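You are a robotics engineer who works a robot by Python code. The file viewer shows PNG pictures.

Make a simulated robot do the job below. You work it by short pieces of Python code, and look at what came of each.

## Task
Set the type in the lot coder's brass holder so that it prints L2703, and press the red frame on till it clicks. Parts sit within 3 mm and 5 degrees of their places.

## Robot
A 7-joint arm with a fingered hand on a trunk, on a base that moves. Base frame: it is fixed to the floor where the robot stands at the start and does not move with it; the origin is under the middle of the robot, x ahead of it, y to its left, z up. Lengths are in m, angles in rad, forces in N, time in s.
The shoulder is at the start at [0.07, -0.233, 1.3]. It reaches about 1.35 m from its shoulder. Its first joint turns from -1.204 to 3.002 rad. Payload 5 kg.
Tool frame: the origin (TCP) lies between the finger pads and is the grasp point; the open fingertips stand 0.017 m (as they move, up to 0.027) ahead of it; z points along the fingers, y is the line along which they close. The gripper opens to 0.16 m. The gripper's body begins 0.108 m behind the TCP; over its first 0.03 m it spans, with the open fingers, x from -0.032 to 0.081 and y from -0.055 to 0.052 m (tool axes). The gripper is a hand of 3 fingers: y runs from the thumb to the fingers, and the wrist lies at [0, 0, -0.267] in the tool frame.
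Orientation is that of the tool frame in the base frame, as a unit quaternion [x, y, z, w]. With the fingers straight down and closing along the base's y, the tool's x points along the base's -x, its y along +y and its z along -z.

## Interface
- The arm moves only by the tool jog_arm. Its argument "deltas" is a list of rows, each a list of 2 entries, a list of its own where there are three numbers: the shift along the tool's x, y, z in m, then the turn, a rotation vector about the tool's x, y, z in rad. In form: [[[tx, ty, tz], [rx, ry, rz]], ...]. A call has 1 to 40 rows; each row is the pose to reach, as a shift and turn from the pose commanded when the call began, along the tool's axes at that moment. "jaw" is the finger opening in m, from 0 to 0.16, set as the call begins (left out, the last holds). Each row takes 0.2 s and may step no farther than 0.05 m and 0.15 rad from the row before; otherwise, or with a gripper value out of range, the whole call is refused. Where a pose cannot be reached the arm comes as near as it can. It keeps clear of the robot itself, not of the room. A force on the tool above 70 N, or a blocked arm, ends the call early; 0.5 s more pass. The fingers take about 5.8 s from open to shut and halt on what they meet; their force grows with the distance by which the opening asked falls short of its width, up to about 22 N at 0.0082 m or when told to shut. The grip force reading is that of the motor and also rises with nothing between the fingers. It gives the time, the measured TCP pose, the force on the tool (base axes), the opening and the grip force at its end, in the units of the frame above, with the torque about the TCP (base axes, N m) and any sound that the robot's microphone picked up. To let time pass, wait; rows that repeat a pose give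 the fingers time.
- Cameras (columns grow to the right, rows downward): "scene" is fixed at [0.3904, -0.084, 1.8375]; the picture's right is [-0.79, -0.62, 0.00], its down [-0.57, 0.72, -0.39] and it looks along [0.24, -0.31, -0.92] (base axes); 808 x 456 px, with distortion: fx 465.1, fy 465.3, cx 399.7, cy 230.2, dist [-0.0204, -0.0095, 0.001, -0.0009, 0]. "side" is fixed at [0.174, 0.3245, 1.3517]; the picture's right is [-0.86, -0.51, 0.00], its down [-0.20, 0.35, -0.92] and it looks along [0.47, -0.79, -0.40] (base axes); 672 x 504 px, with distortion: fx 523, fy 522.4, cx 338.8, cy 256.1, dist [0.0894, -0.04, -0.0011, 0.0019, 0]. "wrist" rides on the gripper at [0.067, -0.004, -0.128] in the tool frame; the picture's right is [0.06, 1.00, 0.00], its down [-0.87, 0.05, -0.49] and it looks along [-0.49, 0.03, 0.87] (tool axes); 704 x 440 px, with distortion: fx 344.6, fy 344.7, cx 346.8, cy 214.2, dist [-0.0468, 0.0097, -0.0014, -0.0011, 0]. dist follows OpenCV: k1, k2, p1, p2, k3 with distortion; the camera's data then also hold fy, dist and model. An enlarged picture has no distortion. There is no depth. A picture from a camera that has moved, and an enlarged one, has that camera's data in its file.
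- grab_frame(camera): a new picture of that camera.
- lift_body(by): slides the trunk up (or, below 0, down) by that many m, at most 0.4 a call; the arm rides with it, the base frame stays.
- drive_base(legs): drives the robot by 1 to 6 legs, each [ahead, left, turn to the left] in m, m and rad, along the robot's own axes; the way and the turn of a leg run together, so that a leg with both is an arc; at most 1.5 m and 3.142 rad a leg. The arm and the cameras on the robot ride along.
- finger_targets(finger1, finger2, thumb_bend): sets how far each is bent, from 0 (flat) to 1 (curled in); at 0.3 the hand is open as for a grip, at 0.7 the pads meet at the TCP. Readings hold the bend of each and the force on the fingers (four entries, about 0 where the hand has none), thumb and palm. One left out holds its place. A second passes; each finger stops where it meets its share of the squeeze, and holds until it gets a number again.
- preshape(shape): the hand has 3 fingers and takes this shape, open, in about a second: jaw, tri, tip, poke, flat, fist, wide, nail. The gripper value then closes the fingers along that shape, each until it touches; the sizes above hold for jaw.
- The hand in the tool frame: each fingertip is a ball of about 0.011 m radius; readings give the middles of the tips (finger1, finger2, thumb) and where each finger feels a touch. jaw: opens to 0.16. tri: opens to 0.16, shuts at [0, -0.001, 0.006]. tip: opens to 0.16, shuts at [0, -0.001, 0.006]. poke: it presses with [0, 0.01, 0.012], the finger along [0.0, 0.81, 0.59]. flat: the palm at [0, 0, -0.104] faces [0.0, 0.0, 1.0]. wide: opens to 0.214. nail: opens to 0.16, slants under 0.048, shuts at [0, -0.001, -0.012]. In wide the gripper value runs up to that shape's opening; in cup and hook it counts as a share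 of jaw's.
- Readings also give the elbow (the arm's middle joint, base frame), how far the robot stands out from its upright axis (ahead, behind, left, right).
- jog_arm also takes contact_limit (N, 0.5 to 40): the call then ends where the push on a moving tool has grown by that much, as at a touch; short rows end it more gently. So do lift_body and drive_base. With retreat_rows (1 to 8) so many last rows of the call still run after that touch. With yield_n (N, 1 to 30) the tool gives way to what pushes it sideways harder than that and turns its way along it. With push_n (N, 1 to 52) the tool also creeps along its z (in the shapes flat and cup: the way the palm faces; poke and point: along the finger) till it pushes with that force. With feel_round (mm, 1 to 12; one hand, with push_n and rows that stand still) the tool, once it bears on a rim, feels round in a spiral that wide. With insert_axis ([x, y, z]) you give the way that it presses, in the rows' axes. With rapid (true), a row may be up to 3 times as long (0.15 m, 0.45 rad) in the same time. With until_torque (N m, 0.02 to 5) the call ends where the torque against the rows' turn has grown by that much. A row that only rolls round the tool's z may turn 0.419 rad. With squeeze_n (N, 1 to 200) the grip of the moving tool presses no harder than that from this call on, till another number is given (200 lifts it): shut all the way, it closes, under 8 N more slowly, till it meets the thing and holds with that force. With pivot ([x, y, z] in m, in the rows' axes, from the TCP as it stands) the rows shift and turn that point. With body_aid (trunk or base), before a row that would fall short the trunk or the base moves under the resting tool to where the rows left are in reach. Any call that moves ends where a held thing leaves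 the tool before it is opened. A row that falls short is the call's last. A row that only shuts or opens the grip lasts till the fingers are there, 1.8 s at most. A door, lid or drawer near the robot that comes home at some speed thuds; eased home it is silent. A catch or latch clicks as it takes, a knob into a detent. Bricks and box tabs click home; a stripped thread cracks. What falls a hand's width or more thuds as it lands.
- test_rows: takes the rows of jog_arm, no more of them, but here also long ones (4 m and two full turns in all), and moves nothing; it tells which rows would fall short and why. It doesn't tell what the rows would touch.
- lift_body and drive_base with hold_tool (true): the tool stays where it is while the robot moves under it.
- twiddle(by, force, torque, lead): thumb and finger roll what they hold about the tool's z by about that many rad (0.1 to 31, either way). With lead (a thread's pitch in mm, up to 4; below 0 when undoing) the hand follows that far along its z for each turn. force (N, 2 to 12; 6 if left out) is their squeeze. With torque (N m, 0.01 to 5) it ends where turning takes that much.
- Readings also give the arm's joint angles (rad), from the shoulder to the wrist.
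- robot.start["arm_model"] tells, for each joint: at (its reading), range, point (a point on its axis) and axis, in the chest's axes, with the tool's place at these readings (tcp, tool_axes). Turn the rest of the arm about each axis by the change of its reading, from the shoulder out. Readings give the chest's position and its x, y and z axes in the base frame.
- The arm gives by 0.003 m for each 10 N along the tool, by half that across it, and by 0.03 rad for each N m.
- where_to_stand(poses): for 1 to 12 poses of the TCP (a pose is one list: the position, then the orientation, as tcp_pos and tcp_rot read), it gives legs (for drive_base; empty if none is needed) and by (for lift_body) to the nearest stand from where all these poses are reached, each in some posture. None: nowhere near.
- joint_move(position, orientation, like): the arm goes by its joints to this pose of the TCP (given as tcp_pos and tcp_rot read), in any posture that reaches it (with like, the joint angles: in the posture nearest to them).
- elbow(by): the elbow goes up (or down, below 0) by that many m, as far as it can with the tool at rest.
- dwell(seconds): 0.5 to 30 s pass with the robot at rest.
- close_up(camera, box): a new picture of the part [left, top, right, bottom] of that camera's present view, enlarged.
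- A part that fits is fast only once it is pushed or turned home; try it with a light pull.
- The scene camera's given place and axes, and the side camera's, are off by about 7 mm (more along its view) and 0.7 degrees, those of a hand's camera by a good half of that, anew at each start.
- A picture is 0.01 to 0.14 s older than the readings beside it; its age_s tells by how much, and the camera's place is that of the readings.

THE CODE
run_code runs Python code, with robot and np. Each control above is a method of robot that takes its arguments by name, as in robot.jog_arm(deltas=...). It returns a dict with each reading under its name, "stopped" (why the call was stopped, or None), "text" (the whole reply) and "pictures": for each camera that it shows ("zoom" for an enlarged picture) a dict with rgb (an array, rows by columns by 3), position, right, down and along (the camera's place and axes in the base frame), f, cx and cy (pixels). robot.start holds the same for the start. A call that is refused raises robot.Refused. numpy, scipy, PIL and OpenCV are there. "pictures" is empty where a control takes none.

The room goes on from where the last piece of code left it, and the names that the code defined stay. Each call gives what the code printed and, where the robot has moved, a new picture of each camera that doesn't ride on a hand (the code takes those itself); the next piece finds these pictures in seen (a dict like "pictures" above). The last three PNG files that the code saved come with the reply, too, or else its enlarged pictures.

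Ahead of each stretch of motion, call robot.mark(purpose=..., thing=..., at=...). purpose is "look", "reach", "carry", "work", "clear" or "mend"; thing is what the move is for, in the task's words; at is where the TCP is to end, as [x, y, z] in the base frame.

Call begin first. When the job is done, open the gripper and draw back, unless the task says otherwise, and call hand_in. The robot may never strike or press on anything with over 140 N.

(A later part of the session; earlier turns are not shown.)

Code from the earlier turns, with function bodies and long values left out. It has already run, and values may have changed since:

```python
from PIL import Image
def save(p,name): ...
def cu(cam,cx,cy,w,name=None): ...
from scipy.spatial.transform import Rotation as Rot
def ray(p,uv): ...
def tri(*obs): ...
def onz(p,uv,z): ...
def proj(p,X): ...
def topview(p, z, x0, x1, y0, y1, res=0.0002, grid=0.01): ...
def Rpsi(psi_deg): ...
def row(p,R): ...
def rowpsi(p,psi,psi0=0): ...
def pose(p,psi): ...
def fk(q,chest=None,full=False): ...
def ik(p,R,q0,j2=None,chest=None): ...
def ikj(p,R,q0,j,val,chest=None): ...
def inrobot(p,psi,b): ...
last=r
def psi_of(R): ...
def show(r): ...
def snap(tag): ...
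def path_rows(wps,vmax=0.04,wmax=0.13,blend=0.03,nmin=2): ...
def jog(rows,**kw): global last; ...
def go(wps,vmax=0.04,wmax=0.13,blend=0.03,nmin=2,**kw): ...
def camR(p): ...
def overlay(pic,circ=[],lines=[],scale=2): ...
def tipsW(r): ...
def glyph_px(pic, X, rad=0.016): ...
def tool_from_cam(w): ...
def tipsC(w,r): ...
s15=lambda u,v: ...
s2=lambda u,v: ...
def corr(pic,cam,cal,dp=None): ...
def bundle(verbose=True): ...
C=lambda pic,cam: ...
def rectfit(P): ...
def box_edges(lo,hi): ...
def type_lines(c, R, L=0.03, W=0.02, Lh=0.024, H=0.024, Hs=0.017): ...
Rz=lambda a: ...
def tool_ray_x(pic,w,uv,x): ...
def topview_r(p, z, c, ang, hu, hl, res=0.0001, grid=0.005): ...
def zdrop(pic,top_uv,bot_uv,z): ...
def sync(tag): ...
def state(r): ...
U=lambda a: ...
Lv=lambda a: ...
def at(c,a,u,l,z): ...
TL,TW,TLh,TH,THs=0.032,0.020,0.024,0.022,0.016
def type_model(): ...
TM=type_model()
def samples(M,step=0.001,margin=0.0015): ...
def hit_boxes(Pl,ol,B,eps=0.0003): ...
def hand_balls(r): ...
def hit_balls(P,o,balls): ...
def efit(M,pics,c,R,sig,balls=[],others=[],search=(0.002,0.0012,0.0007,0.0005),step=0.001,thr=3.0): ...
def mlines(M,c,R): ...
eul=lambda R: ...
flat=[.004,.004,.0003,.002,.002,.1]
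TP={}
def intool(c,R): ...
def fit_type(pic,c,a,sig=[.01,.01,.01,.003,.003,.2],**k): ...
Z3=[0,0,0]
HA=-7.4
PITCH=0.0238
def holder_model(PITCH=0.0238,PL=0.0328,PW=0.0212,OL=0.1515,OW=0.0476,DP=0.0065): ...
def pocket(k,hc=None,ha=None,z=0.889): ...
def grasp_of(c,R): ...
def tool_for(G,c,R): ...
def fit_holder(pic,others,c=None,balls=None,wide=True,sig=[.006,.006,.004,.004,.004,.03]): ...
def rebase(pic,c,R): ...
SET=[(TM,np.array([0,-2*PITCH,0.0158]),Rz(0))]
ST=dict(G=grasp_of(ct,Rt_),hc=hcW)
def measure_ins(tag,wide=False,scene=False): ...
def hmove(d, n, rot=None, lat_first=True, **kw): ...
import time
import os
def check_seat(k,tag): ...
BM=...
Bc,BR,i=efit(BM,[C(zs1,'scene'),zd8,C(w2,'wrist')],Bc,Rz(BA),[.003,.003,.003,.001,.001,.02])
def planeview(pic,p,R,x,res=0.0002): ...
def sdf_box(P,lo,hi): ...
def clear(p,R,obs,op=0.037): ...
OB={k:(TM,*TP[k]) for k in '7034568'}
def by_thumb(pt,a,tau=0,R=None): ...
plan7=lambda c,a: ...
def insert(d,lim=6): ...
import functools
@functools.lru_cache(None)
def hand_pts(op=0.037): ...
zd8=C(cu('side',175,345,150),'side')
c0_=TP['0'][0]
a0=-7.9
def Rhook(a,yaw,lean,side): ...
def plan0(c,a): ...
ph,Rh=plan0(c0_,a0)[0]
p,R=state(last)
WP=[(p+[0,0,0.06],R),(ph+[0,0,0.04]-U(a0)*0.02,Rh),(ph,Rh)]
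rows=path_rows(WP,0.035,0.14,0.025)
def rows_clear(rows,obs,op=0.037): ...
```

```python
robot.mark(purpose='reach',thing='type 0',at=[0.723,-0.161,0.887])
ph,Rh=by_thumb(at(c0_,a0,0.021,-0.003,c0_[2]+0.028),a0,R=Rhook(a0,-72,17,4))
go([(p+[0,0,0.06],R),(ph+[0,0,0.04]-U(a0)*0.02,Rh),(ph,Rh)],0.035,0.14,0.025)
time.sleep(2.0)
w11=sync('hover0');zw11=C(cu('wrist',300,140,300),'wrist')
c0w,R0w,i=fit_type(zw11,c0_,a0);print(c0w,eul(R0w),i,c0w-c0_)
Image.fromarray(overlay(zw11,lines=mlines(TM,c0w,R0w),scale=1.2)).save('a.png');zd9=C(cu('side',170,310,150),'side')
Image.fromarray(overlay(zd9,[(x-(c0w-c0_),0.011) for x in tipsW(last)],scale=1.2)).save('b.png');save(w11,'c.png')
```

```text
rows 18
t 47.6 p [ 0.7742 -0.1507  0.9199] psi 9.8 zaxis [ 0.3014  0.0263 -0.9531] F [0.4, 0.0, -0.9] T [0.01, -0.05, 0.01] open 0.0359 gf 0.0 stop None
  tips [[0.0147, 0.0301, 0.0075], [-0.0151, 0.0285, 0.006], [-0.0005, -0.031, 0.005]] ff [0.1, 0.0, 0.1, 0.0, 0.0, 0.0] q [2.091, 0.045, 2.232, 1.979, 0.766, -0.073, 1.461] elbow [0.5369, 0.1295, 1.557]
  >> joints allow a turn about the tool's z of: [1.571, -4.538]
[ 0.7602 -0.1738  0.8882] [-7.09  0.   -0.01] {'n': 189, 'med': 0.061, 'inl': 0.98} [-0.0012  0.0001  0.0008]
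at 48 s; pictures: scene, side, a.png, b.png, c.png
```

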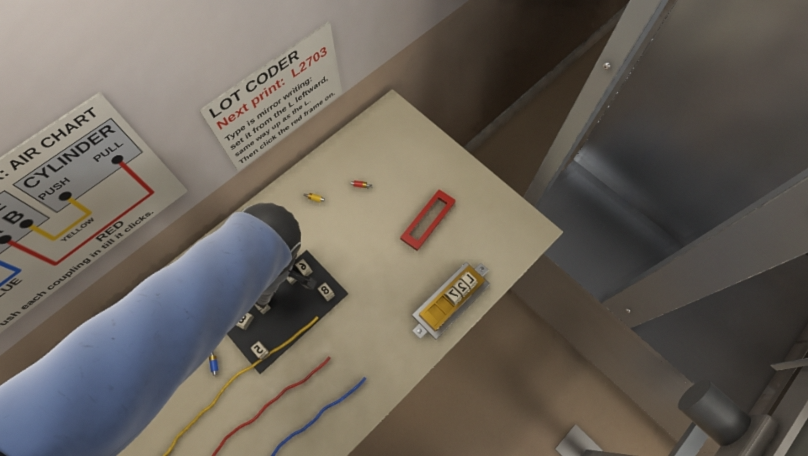

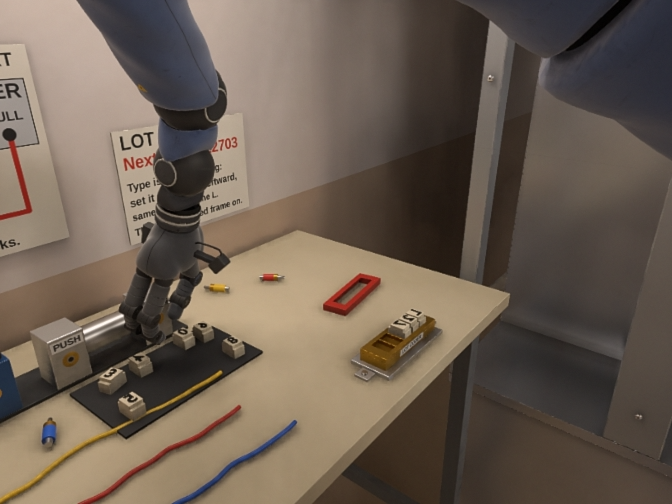

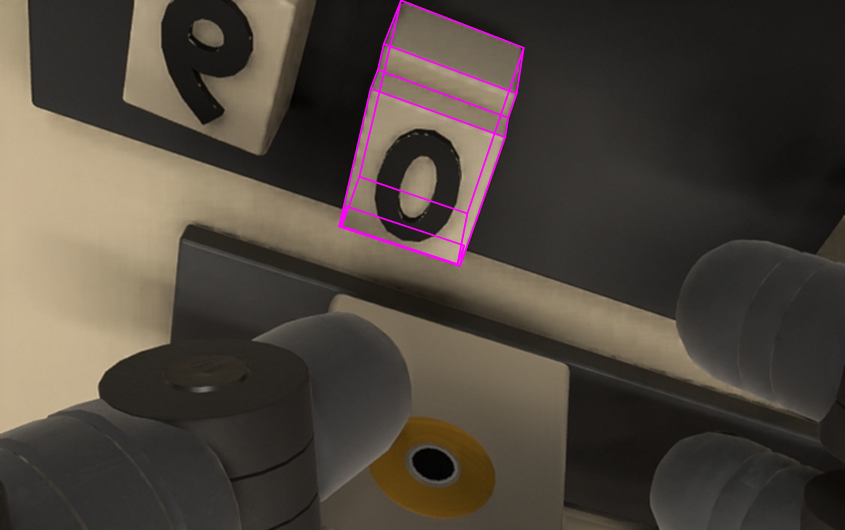

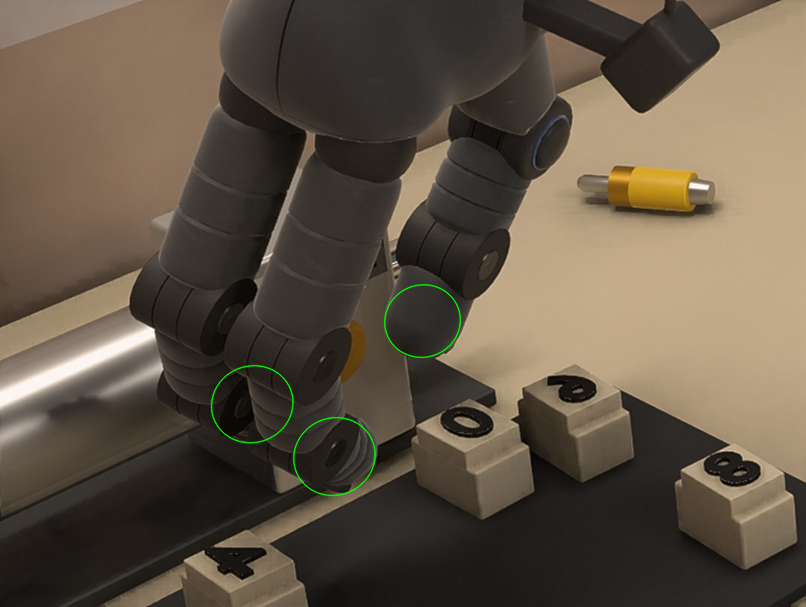

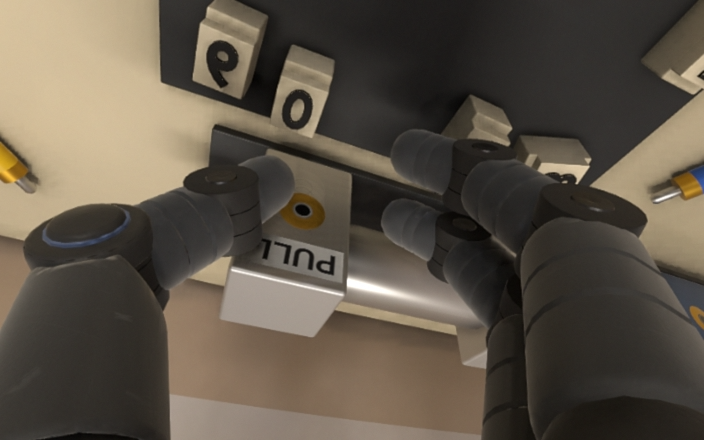

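```python
TH_TIP=np.array([0,-0.0305,0.005])
off=c0w-c0_;OBs={k:(M,c+off,R) for k,(M,c,R) in OB.items() if k!='0'}
c,a=c0w,-7.6
cE=at(c,a,-0.043,0.0055,c[2]);aE=-16
W=[by_thumb(at(c,a,0.026,-0.003,c[2]+0.014),a,R=Rhook(a,-72,17,4)),by_thumb(at(c,a,0.0265,-0.003,c[2]+0.002),a,R=Rhook(a,-72,17,4)),
   by_thumb(at(c,a,-0.021,0.0045,c[2]+0.002),a,R=Rhook(a,-62,8,-2)),
   by_thumb(at(cE,aE,0.029,0,c[2]+0.003),aE,R=Rhook(aE,-40,3,0)),
   by_thumb(at(cE,aE,0.0305,0,c[2]+0.002),aE,R=Rhook(aE,0,0,0))]
rows=path_rows(W,0.007,0.12,0.003);print(len(rows),robot.test_rows(deltas=rows)['text'])
rows_clear(rows,dict(OBs,new=(TM,cE,Rz(aE))),0.038)
```

```text
21 every row is in reach
fingertips at the last pose, as now bent (base frame): [[0.685, -0.17, 0.888], [0.695, -0.142, 0.889], [0.748, -0.173, 0.89]]
0 {'block': (9.3, 'thumb'), 'mat': 26.9}
1 {'block': (7.6, 'thumbtip'), 'mat': 22.1}
2 {'block': (5.5, 'thumbtip'), 'mat': 15.6}
3 {'4': (8.8, 'finger'), 'block': (5.1, 'thumbtip'), 'mat': 8.8}
4 {'4': (6.0, 'finger'), 'block': (7.3, 'thumb'), 'mat': 4.1}
5 {'4': (2.6, 'finger'), 'mat': 3.9}
6 {'4': (0.5, 'finger'), '6': (11.5, 'thumbtip'), 'mat': 3.8}
7 {'4': (-0.6, 'finger'), '6': (11.8, 'thumbtip'), 'mat': 3.7}
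8 {'4': (-1.6, 'finger'), 'mat': 3.6}
9 {'4': (-2.5, 'finger'), 'new': (9.3, 'thumbtip'), 'mat': 3.6}
10 {'4': (0.1, 'finger'), 'new': (3.6, 'thumbtip'), 'mat': 3.6}
11 {'4': (4.1, 'finger'), 'new': (-0.7, 'thumbtip'), 'mat': 4.1}
12 {'4': (9.7, 'finger'), 'new': (1.4, 'thumbtip'), 'mat': 6.7}
13 {'new': (3.8, 'thumbtip'), 'mat': 8.9}
14 {'6': (11.6, 'thumbtip'), 'new': (5.1, 'thumbtip'), 'mat': 9.8}
15 {'6': (11.4, 'thumbtip'), 'new': (3.3, 'finger'), 'mat': 10.1}
16 {'6': (11.3, 'thumbtip'), 'new': (3.8, 'finger'), 'mat': 10.4}
17 {'6': (11.4, 'thumbtip'), 'block': (11.7, 'thumb'), 'new': (4.1, 'finger'), 'mat': 10.8}
18 {'6': (11.6, 'thumbtip'), 'block': (10.9, 'thumb'), 'new': (4.1, 'finger'), 'mat': 11.2}
19 {'6': (11.8, 'thumbtip'), '8': (9.0, 'finger'), 'block': (10.3, 'thumb'), 'new': (4.3, 'finger'), 'mat': 11.5}
20 {'6': (11.8, 'thumbtip'), '8': (7.3, 'finger'), 'block': (10.2, 'thumb'), 'new': (4.6, 'finger'), 'mat': 11.6}
at 48 s; pictures: scene, side
```

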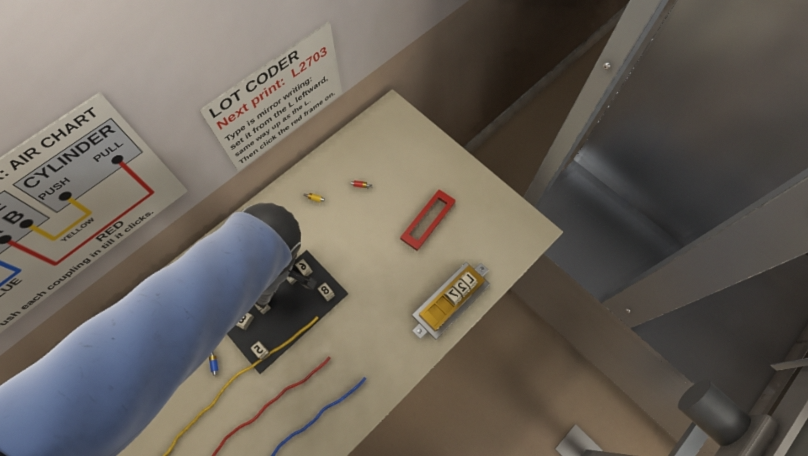

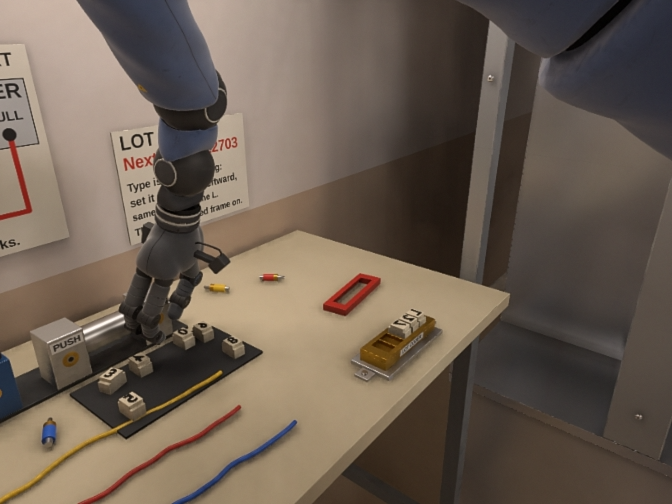

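```python
cE=at(c,a,-0.041,0.0053,c[2]);aE=-15.5
W=[by_thumb(at(c,a,0.026,-0.003,c[2]+0.014),a,R=Rhook(a,-72,17,11)),by_thumb(at(c,a,0.0265,-0.003,c[2]+0.002),a,R=Rhook(a,-72,17,13)),
   by_thumb(at(c,a,-0.020,0.0045,c[2]+0.002),a,R=Rhook(a,-62,8,10)),
   by_thumb(at(cE,aE,0.029,0,c[2]+0.003),aE,R=Rhook(aE,-40,3,5)),
   by_thumb(at(cE,aE,0.0305,0,c[2]+0.002),aE,R=Rhook(aE,0,0,0))]
rows=path_rows(W,0.007,0.12,0.003);t=robot.test_rows(deltas=rows)['text'];print(len(rows),t)
p,R=state(last)
cls=[clear(p+R.apply(t_),R*Rot.from_rotvec(v),OBs,0.038) for t_,v in rows]
m=[min(v if k=='mat' else v[0] for k,v in cl.items()) for cl in cls];print(m)
if min(m)>4 and t.startswith('every'):
    jog(rows)
    time.sleep(1.5)
    w12=sync('at0');zw12=C(cu('wrist',335,180,260),'wrist')
    c0n,R0n,i=fit_type(zw12,cE,aE);print(c0n,eul(R0n),i,intool(c0n,R0n))
    Image.fromarray(overlay(zw12,lines=mlines(TM,c0n,R0n),scale=1.2)).save('a.png');zd9=cu('side',180,330,150,'b.png');save(w12,'c.png')
else: print(cls)
```

```text
20 every row is in reach
fingertips at the last pose, as now bent (base frame): [[0.687, -0.171, 0.888], [0.696, -0.143, 0.889], [0.75, -0.173, 0.89]]
[9.2, 6.7, 5.2, 6.1, 9.9, 7.6, 6.7, 5.8, 4.9, 5.2, 7.7, 11.1, 11.4, 11.2, 11.1, 11.0, 10.0, 8.8, 8.3, 7.0]
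t 52.0 p [ 0.7198 -0.1647  0.8953] psi 74.5 zaxis [-0.0012  0.0016 -1.    ] F [0.0, -0.3, 1.5] T [0.01, 0.02, -0.03] open 0.039 gf 0.1 stop None
  tips [[0.0147, 0.0301, 0.0075], [-0.0151, 0.0285, 0.006], [-0.0005, -0.031, 0.005]] ff [0.1, 0.1, 0.1, 0.1, 0.0, 0.1] q [1.944, -0.005, 2.096, 1.892, 0.967, 0.197, 0.433] elbow [0.5559, 0.1634, 1.4902]
  >> joints allow a turn about the tool's z of: [2.793, -3.491]
[ 0.7199 -0.1678  0.8886] [-6.96  0.   -0.03] {'n': 220, 'med': 0.079, 'inl': 1.0} [0.0038 0.0002 0.0073]
at 52 s; pictures: scene, side, a.png, b.png, c.png
```

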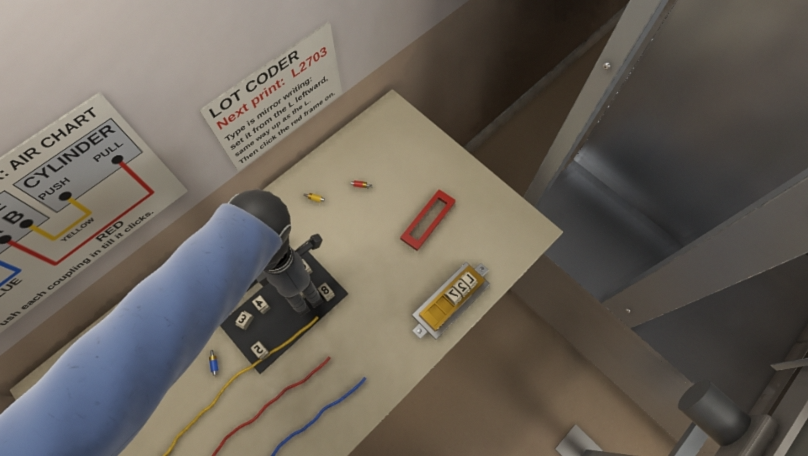

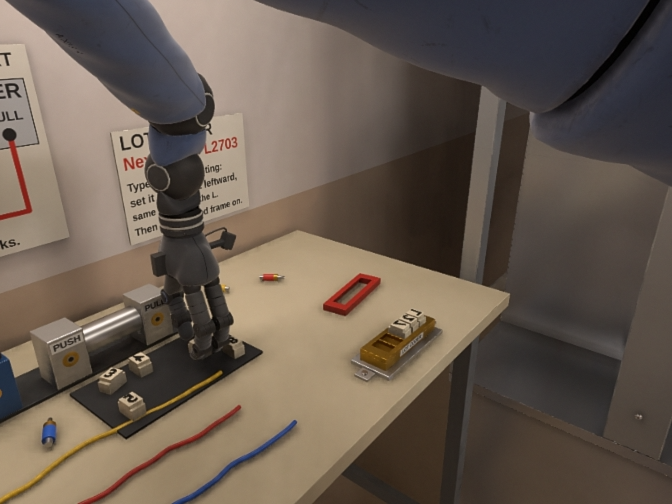

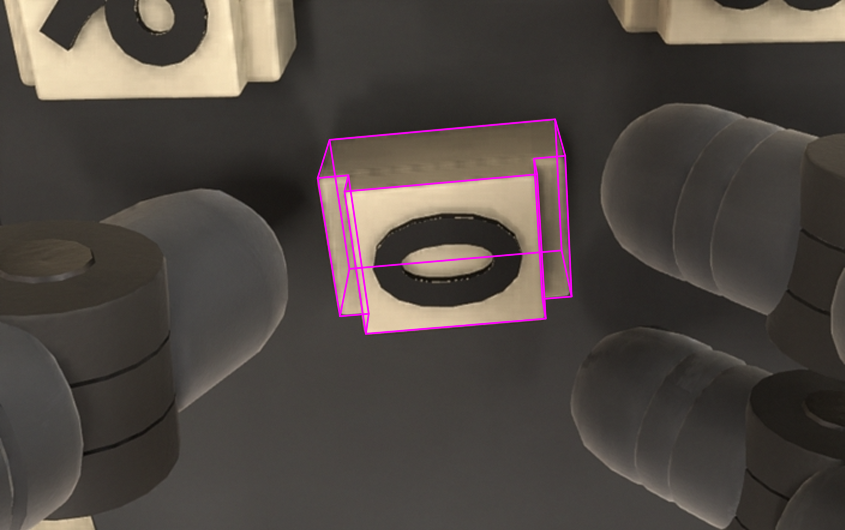

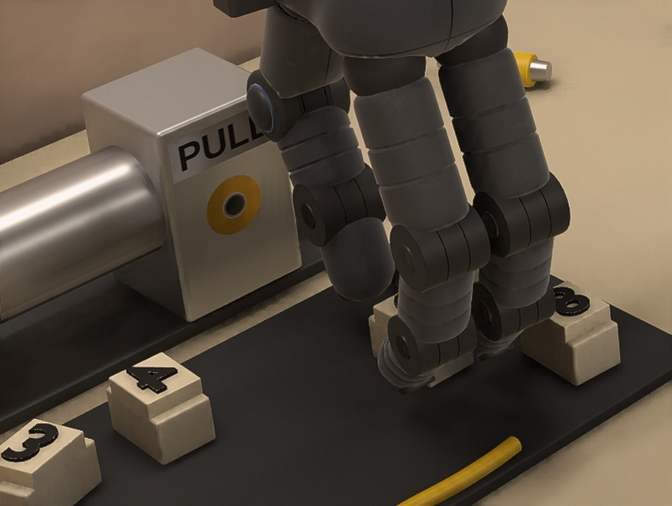

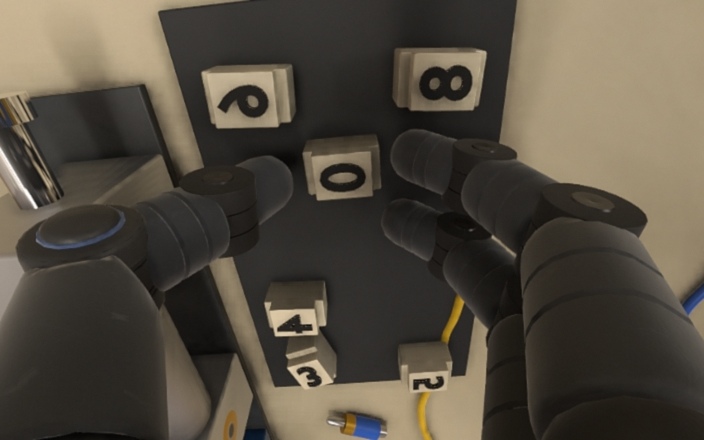

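```python
zw12b=C(cu('wrist',345,130,330),'wrist');HB=hand_balls(last)
OBs={}
for k in '68':
    cc,RR,i=fit_type(zw12b,TP[k][0],eul(TP[k][1])[0]);print(k,cc-TP[k][0],eul(RR)[0]-eul(TP[k][1])[0],i);OBs[k]=(TM,cc,RR);off=cc-TP[k][0]
OBs['block']=(BM,Bc+off,BR);OBs['0']=(TM,c0n,R0n)
def grasp_pose(c,a,rel=0,xn=0.0,y=0.0,ztop=-0.001):
    # rel: type heading minus hand heading; xn: tool x of the middle of the near end
    R=Rpsi(a-rel+90);x=xn-0.016*np.sin(np.radians(rel))
    return c-R.apply([x,y,ztop]),R
for rel in (0,2,4,6):
    for xn in (0.001,0.002):
        for op in (0.038,0.034):
            w=grasp_pose(c0n,-7,rel,xn,0.001);print(rel,xn,op,clear(*w,OBs,op))
```

```text
6 [ 0.0003 -0.0004  0.0012] 1.4299999999999997 {'n': 231, 'med': 0.077, 'inl': 0.98}
8 [ 0.0001 -0.0008  0.0016] 0.4400000000000013 {'n': 232, 'med': 0.08, 'inl': 0.98}
0 0.001 0.038 {'8': (-0.9, 'finger'), 'block': (6.4, 'thumb'), '0': (1.7, 'finger'), 'mat': 4.0}
0 0.001 0.034 {'8': (-0.7, 'finger'), 'block': (8.0, 'thumb'), '0': (-0.2, 'finger'), 'mat': 4.0}
0 0.002 0.038 {'8': (0.1, 'finger'), 'block': (6.4, 'thumb'), '0': (1.4, 'finger'), 'mat': 4.0}
0 0.002 0.034 {'8': (0.3, 'finger'), 'block': (8.0, 'thumb'), '0': (-0.6, 'finger'), 'mat': 4.0}
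2 0.001 0.038 {'6': (11.4, 'thumbtip'), '8': (-0.3, 'finger'), 'block': (6.5, 'thumb'), '0': (2.0, 'finger'), 'mat': 4.0}
2 0.001 0.034 {'6': (11.4, 'thumbtip'), '8': (-0.2, 'finger'), 'block': (8.1, 'thumb'), '0': (0.1, 'finger'), 'mat': 4.0}
2 0.002 0.038 {'8': (0.7, 'finger'), 'block': (6.4, 'thumb'), '0': (1.7, 'finger'), 'mat': 4.0}
2 0.002 0.034 {'8': (0.8, 'finger'), 'block': (8.0, 'thumb'), '0': (-0.2, 'finger'), 'mat': 4.0}
4 0.001 0.038 {'6': (9.7, 'thumbtip'), '8': (0.3, 'finger'), 'block': (6.6, 'thumb'), '0': (1.8, 'finger'), 'mat': 4.0}
4 0.001 0.034 {'6': (9.7, 'thumbtip'), '8': (0.4, 'finger'), 'block': (8.2, 'thumb'), '0': (0.1, 'finger'), 'mat': 4.0}
4 0.002 0.038 {'6': (10.7, 'thumbtip'), '8': (1.3, 'finger'), 'block': (6.6, 'thumb'), '0': (2.1, 'finger'), 'mat': 4.0}
4 0.002 0.034 {'6': (10.7, 'thumbtip'), '8': (1.4, 'finger'), 'block': (8.1, 'thumb'), '0': (0.2, 'finger'), 'mat': 4.0}
6 0.001 0.038 {'6': (8.0, 'thumbtip'), '8': (0.8, 'finger'), 'block': (6.9, 'thumb'), '0': (1.6, 'finger'), 'mat': 4.0}
6 0.001 0.034 {'6': (8.0, 'thumbtip'), '8': (0.8, 'finger'), 'block': (8.5, 'thumb'), '0': (-0.1, 'finger'), 'mat': 4.0}
6 0.002 0.038 {'6': (9.0, 'thumbtip'), '8': (1.8, 'finger'), 'block': (6.8, 'thumb'), '0': (2.1, 'finger'), 'mat': 4.0}
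6 0.002 0.034 {'6': (9.0, 'thumbtip'), '8': (1.8, 'finger'), 'block': (8.4, 'thumb'), '0': (0.5, 'finger'), 'mat': 4.0}
at 52 s; pictures: 186_zoom.png
```

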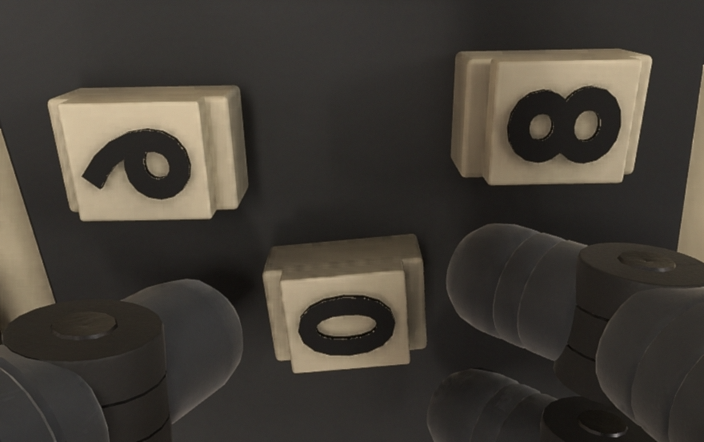

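```python
w=grasp_pose(c0n,-7,3,0.0016,0.0008,-0.0008)
go([w],vmax=0.004,wmax=0.05)
time.sleep(1.5)
w13=sync('at0b');zw13=C(cu('wrist',345,170,260),'wrist')
c0m,R0m,i=fit_type(zw13,c0n,-7);it=intool(c0m,R0m);rel=eul(R0m)[0]-(psi_of(state(last)[1])-90);print(c0m,eul(R0m),i,it,rel)
Image.fromarray(overlay(zw13,lines=mlines(TM,c0m,R0m),scale=1.2)).save('a.png')
```

```text
rows 5
t 53.3 p [ 0.7184 -0.1665  0.8864] psi 80.0 zaxis [-0.0031 -0.0026 -1.    ] F [0.2, -0.4, 0.1] T [0.01, 0.0, -0.02] open 0.039 gf 0.0 stop None
  tips [[0.0147, 0.0301, 0.0075], [-0.0151, 0.0285, 0.006], [-0.0005, -0.031, 0.005]] ff [0.0, 0.0, 0.0, 0.0, 0.0, 0.0] q [1.922, -0.009, 2.089, 1.888, 0.976, 0.182, 0.34] elbow [0.5608, 0.1674, 1.4774]
  >> joints allow a turn about the tool's z of: [2.793, -3.491]
[ 0.7203 -0.1677  0.887 ] [-7.2  -0.01 -0.02] {'n': 200, 'med': 0.06, 'inl': 1.0} [ 0.0011 -0.0007 -0.0007] 2.851478517622442
at 53 s; pictures: scene, side, a.png
```

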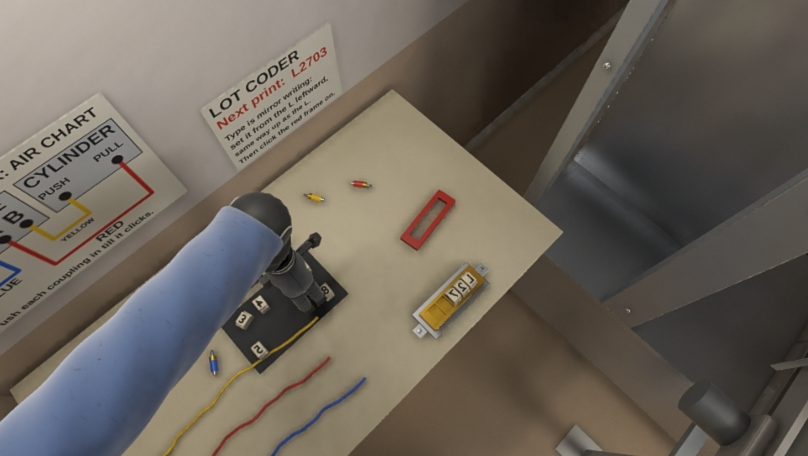

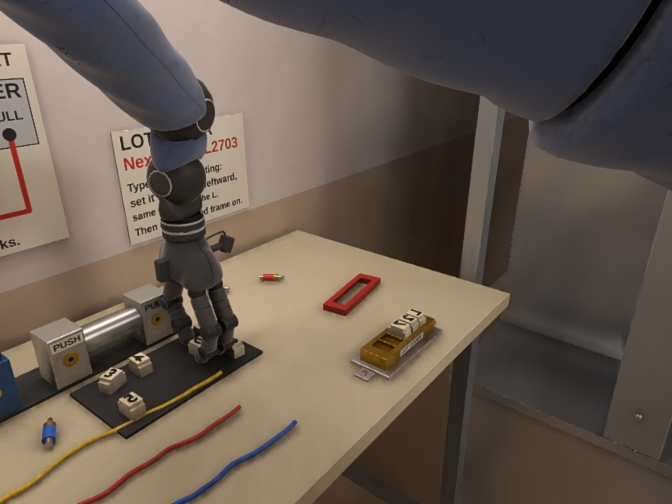

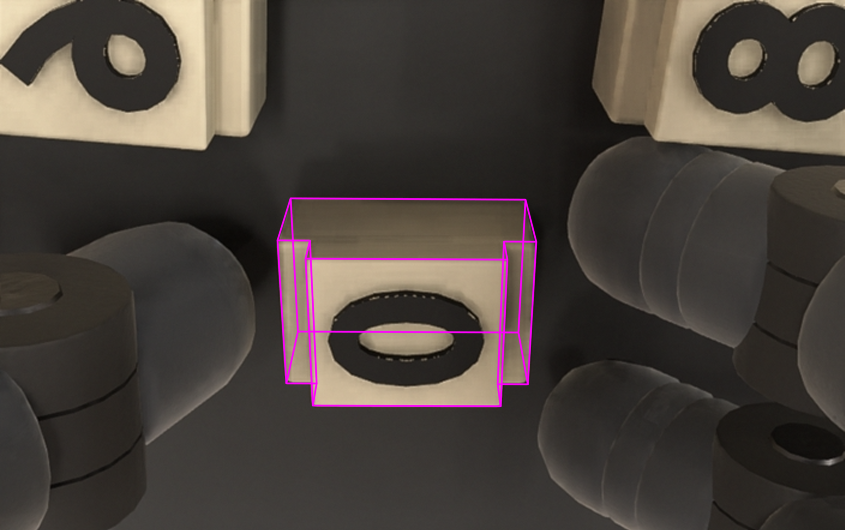

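```python
jog([[Z3,Z3]],jaw=0.0,squeeze_n=7)
time.sleep(1.0)
w14=sync('grip0');zw14=C(cu('wrist',335,185,240),'wrist')
c0m,R0m,i=fit_type(zw14,c0m,-7,sig=[.01,.01,.01,.05,.05,.2]);print(c0m,eul(R0m),i,intool(c0m,R0m))
Image.fromarray(overlay(zw14,lines=mlines(TM,c0m,R0m),scale=1.2)).save('a.png')
Image.fromarray(topview_r(zw14,c0m[2]+0.001,c0m,eul(R0m)[0],0.018,0.014,res=0.00005)).save('b.png')
```

```text
t 54.6 p [ 0.7185 -0.1666  0.8865] psi 80.0 zaxis [-0.0031 -0.0026 -1.    ] F [0.5, 0.3, 0.4] T [-0.01, -0.01, 0.02] open 0.0262 gf 4.2 stop None
  tips [[0.0152, 0.0224, 0.0069], [-0.0149, 0.0199, 0.0045], [0.0003, -0.0261, 0.0034]] ff [3.5, 0.2, 0.0, 0.0, 3.8, 0.0] q [1.922, -0.009, 2.089, 1.888, 0.976, 0.182, 0.342] elbow [0.5608, 0.1674, 1.4774]
  >> mean force: [-0.13, 0.11, 0.28]
  >> touch: [[0.0139, 0.0151, 0.0061], -, [0.0021, -0.0161, 0.0042]]
  >> joints allow a turn about the tool's z of: [2.793, -3.491]
[ 0.7196 -0.1688  0.888 ] [-1.21 -0.48  1.02] {'n': 169, 'med': 0.062, 'inl': 1.0} [ 0.0022 -0.0001 -0.0016]
at 55 s; pictures: scene, side, a.png, b.png
```

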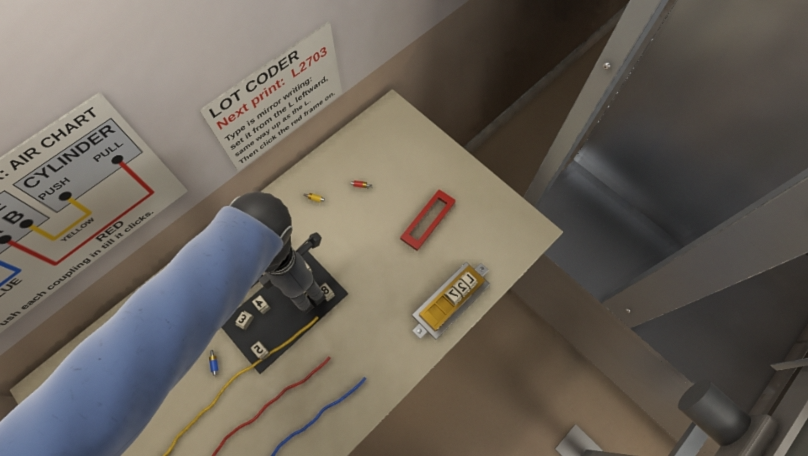

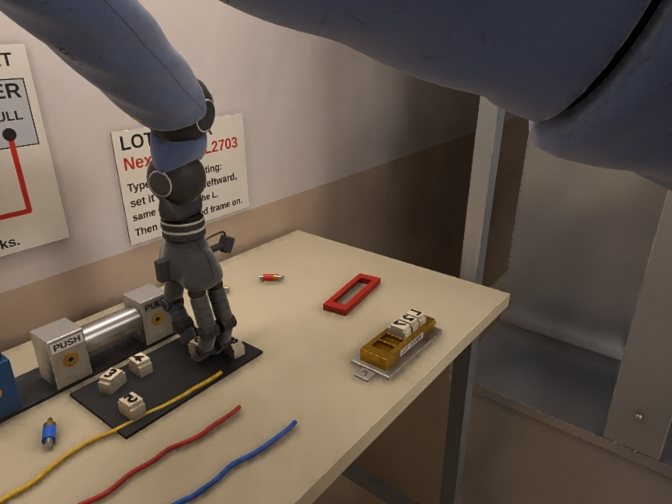

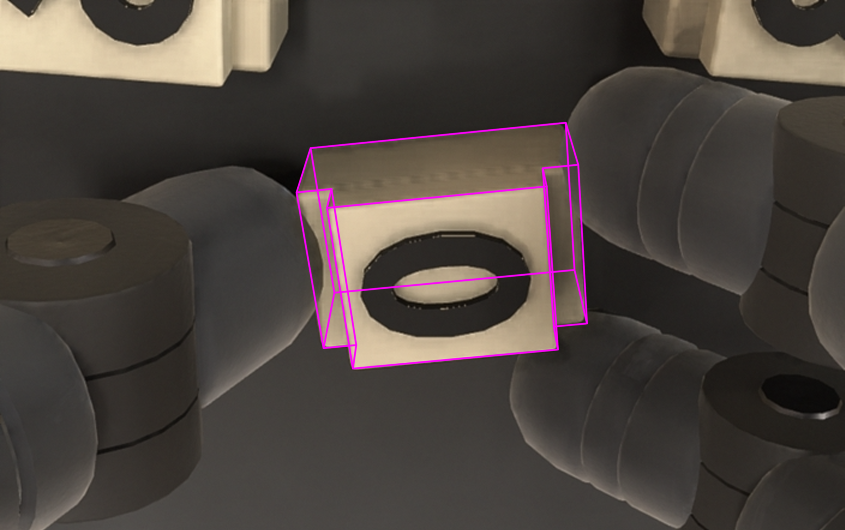

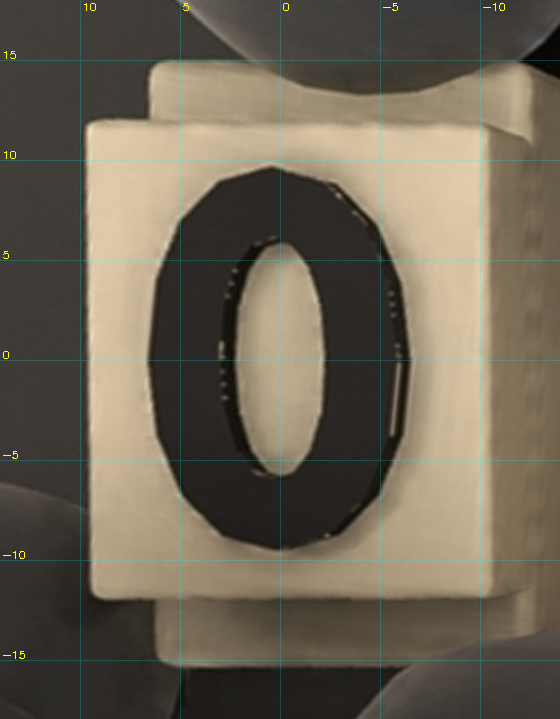

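```python
G=grasp_of(c0m,Rz(eul(R0m)[0]));ST['G']=G;ST['hc']=np.array([0.4585,-0.3508,0.889])
pt,Rt=tool_for(G,pocket(3,hc=[0.4585,-0.3505,0],z=0.889+0.020+TH),Rz(HA));print(pt,psi_of(Rt))
p,R=state(last)
robot.mark(purpose='carry',thing='type 0',at=list(map(float,pt-[0,0,0.023])))
go([(p+[0,0.004,0.065],R),(pt+[0,0,0.028],Rt),(pt,Rt)],0.03,0.13,0.025)
time.sleep(2.5)
b,Rj=measure_ins('over_p3')
```

```text
[ 0.462  -0.3247  0.9294] 73.71018056741204
rows 15
t 58.1 p [ 0.4601 -0.3263  0.9287] psi 73.6 zaxis [-0.0072 -0.0004 -1.    ] F [0.2, -0.1, 0.5] T [0.04, -0.04, -0.01] open 0.0249 gf 7.3 stop None
  tips [[0.0152, 0.0224, 0.0069], [-0.0148, 0.0175, 0.0049], [0.0001, -0.0257, 0.0047]] ff [5.8, 0.4, 0.0, 0.0, 6.0, 0.0] q [1.99, 0.241, 1.838, 2.314, 1.026, 0.063, -0.222] elbow [0.5838, 0.0227, 1.5096]
  >> touch: [[0.0142, 0.0146, 0.0061], [-0.0052, 0.0158, 0.0051], [0.0017, -0.0156, 0.0051]]
  >> joints allow a turn about the tool's z of: [3.142, -2.793]
holder [ 0.4586 -0.3513  0.8893] [-7.49  0.15 -0.16] {'n': 220, 'med': 0.115, 'inl': 0.99} 
 wrist only base [-0.0007  0.0228  0.0187] [ 0.72 -0.41  0.69] {'n': 161, 'med': 0.059, 'inl': 1.0} 
 joint base [-0.0006  0.0228  0.0188] [ 0.56 -0.7   0.81] {'n': 225, 'med': 0.068, 'inl': 0.95} in tool [ 0.0022  0.0005 -0.0014]
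at 58 s; pictures: scene, side, a.png, b.png, c.png
```

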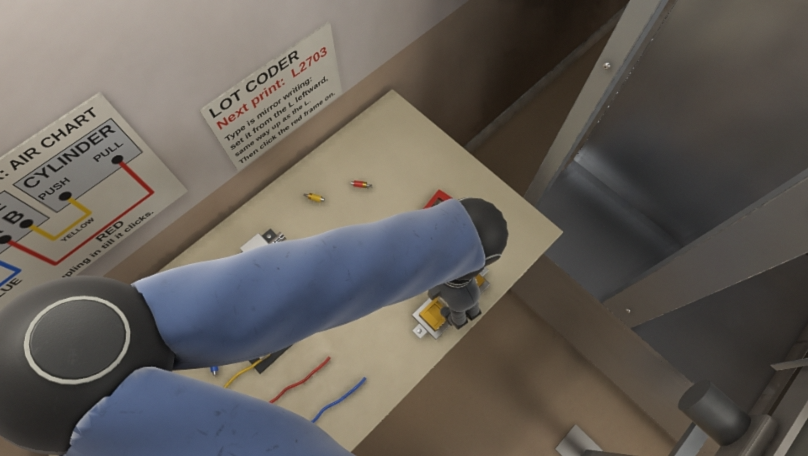

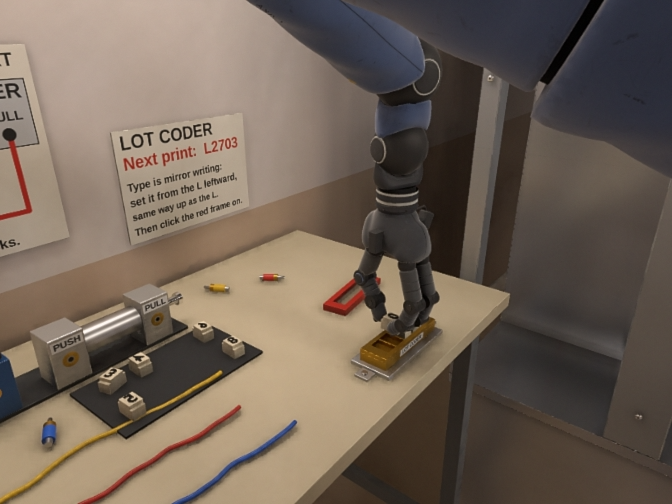

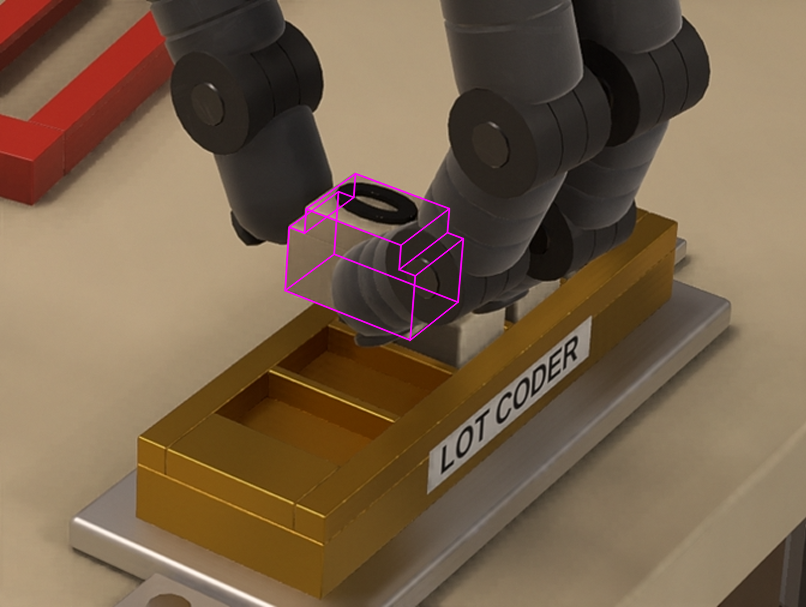

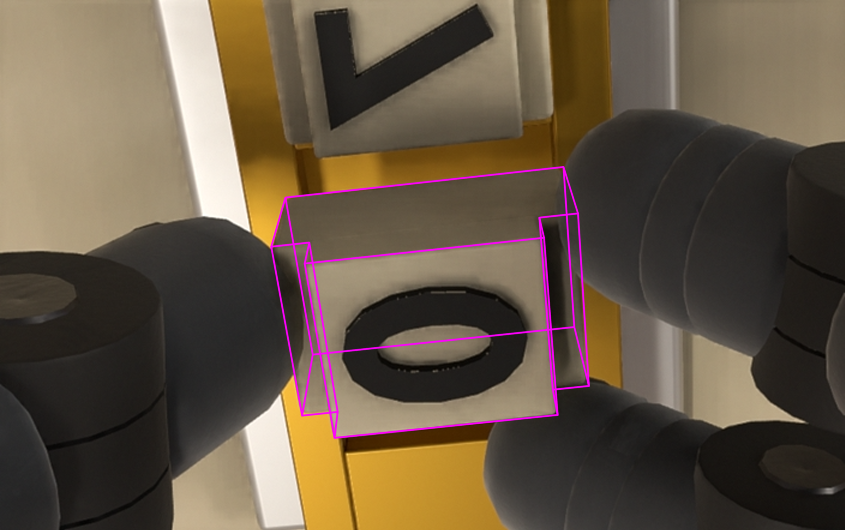

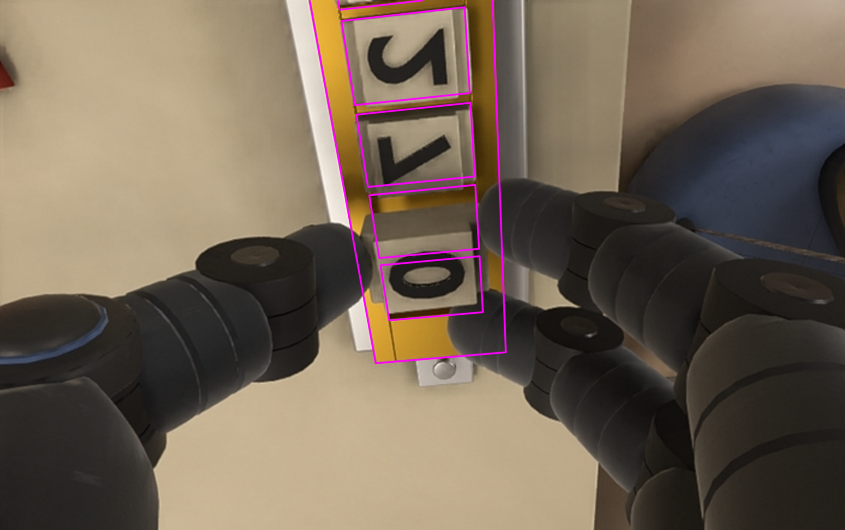

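```python
hmove(np.array([0.0002,PITCH,0.0035])-b,6,rot=Rot.from_euler('ZYX',[-0.5,0.9,-0.7],degrees=True))
time.sleep(2.5)
b,Rj=measure_ins('p3_low')
```

```text
t 59.5 p [ 0.4635 -0.3245  0.9143] psi 73.3 zaxis [-0.0116 -0.0112 -0.9999] F [-0.1, -0.1, -0.1] T [-0.01, -0.02, 0.0] open 0.0246 gf 7.0 stop None
  tips [[0.0152, 0.0224, 0.0069], [-0.0148, 0.0175, 0.0049], [0.0001, -0.0257, 0.0047]] ff [5.8, 0.3, 0.0, 0.0, 6.0, 0.0] q [1.965, 0.236, 1.868, 2.306, 1.014, 0.038, -0.192] elbow [0.5857, 0.0266, 1.4976]
  >> touch: [[0.0145, 0.0151, 0.0057], [-0.0051, 0.0163, 0.0051], [0.0024, -0.0146, 0.005]]
  >> joints allow a turn about the tool's z of: [3.142, -2.793]
holder [ 0.4579 -0.3505  0.8911] [-7.3   0.15  0.07] {'n': 175, 'med': 0.067, 'inl': 0.99} 
 wrist only base [0.0017 0.0261 0.0037] [-0.04 -0.26 -0.41] {'n': 164, 'med': 0.054, 'inl': 1.0} 
 joint base [0.0013 0.0255 0.0053] [ 0.01  0.52 -0.12] {'n': 224, 'med': 0.116, 'inl': 0.98} in tool [ 0.0029  0.0004 -0.0029]
at 60 s; pictures: scene, side, a.png, b.png, c.png
```

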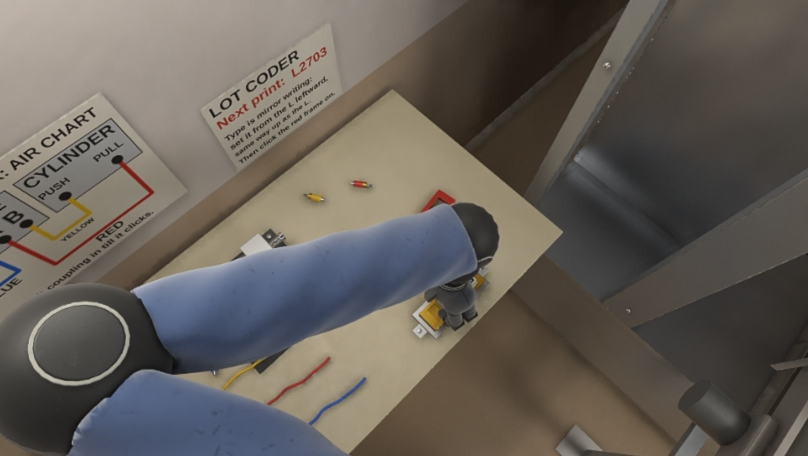

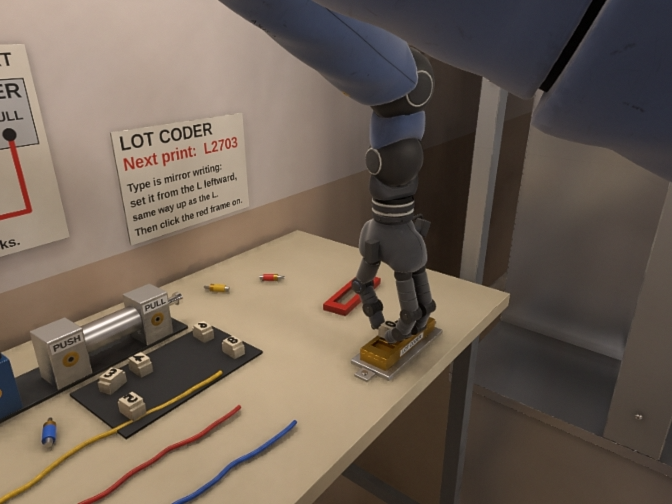

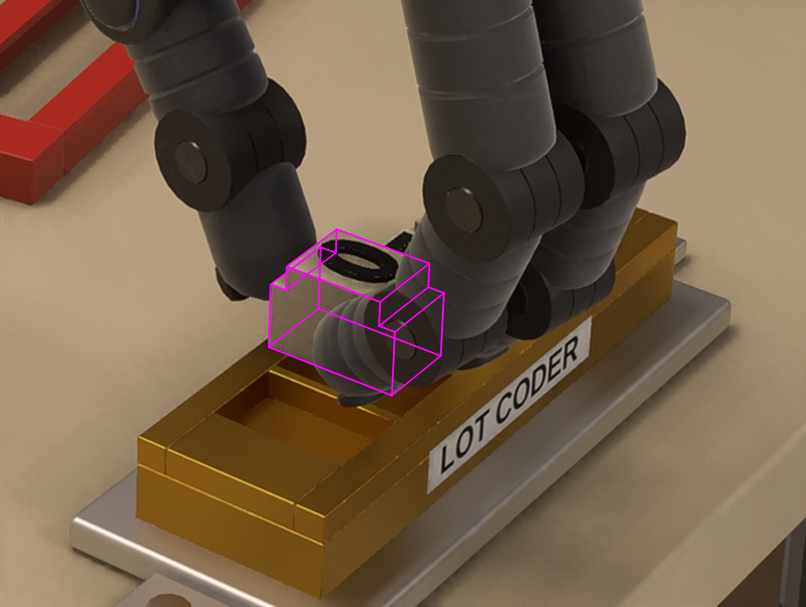

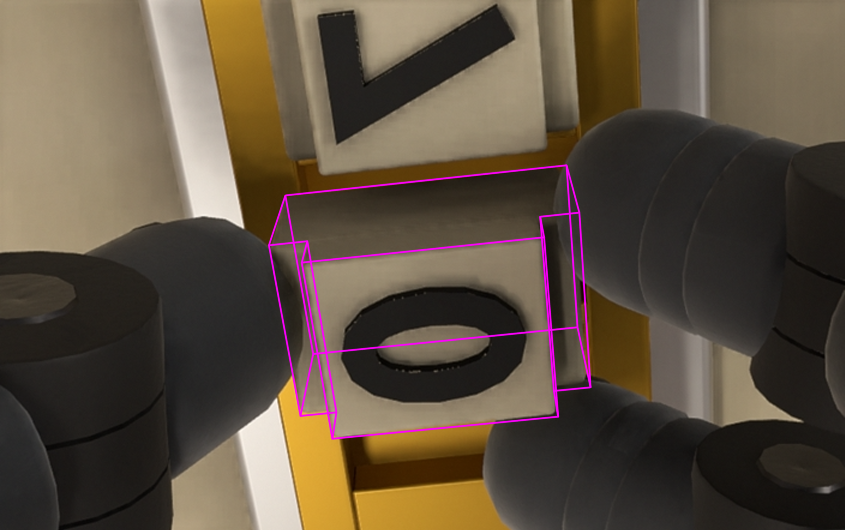

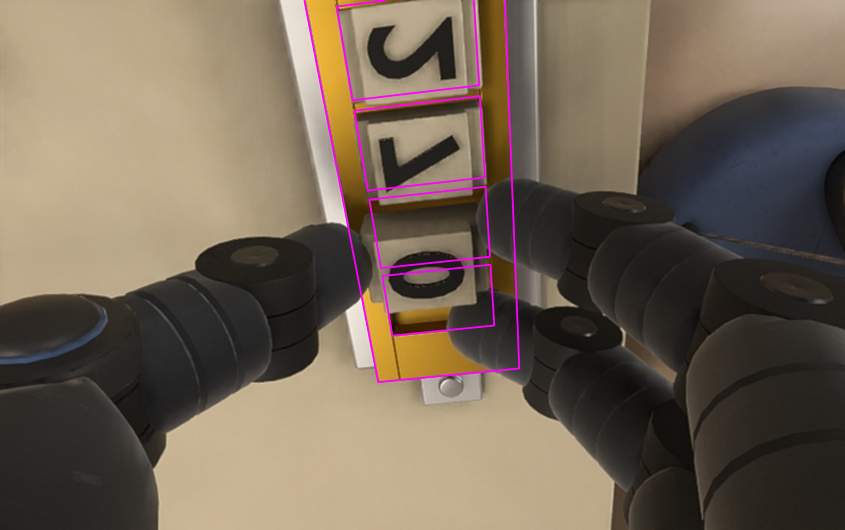

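```python
hmove(np.array([0.0003,PITCH,0.0015])-b,3)
time.sleep(2.0)
b,Rj=measure_ins('p3_low2');os.remove('c.png')
```

```text
t 60.3 p [ 0.4615 -0.3264  0.9095] psi 73.3 zaxis [-0.0116 -0.0112 -0.9999] F [0.1, 0.0, 0.5] T [0.03, 0.01, 0.0] open 0.0246 gf 6.9 stop None
  tips [[0.0152, 0.0224, 0.0069], [-0.0148, 0.0175, 0.0049], [0.0001, -0.0257, 0.0047]] ff [5.9, 0.5, 0.1, 0.0, 6.0, 0.1] q [1.958, 0.244, 1.873, 2.304, 1.014, 0.03, -0.195] elbow [0.5871, 0.0252, 1.4925]
  >> touch: [[0.0139, 0.0145, 0.0071], [-0.0053, 0.0155, 0.0045], [0.0019, -0.0148, 0.005]]
  >> joints allow a turn about the tool's z of: [3.142, -2.793]
holder [ 0.4572 -0.351   0.889 ] [-7.3   0.15 -0.02] {'n': 200, 'med': 0.062, 'inl': 0.97} 
 wrist only base [ 0.0004  0.0236 -0.0004] [-0.05 -0.15 -0.28] {'n': 148, 'med': 0.068, 'inl': 1.0} 
 joint base [0.0003 0.0232 0.0005] [ 0.01  0.26 -0.32] {'n': 190, 'med': 0.1, 'inl': 0.99} in tool [ 0.0027  0.0004 -0.0024]
at 60 s; pictures: scene, side, a.png, b.png
```

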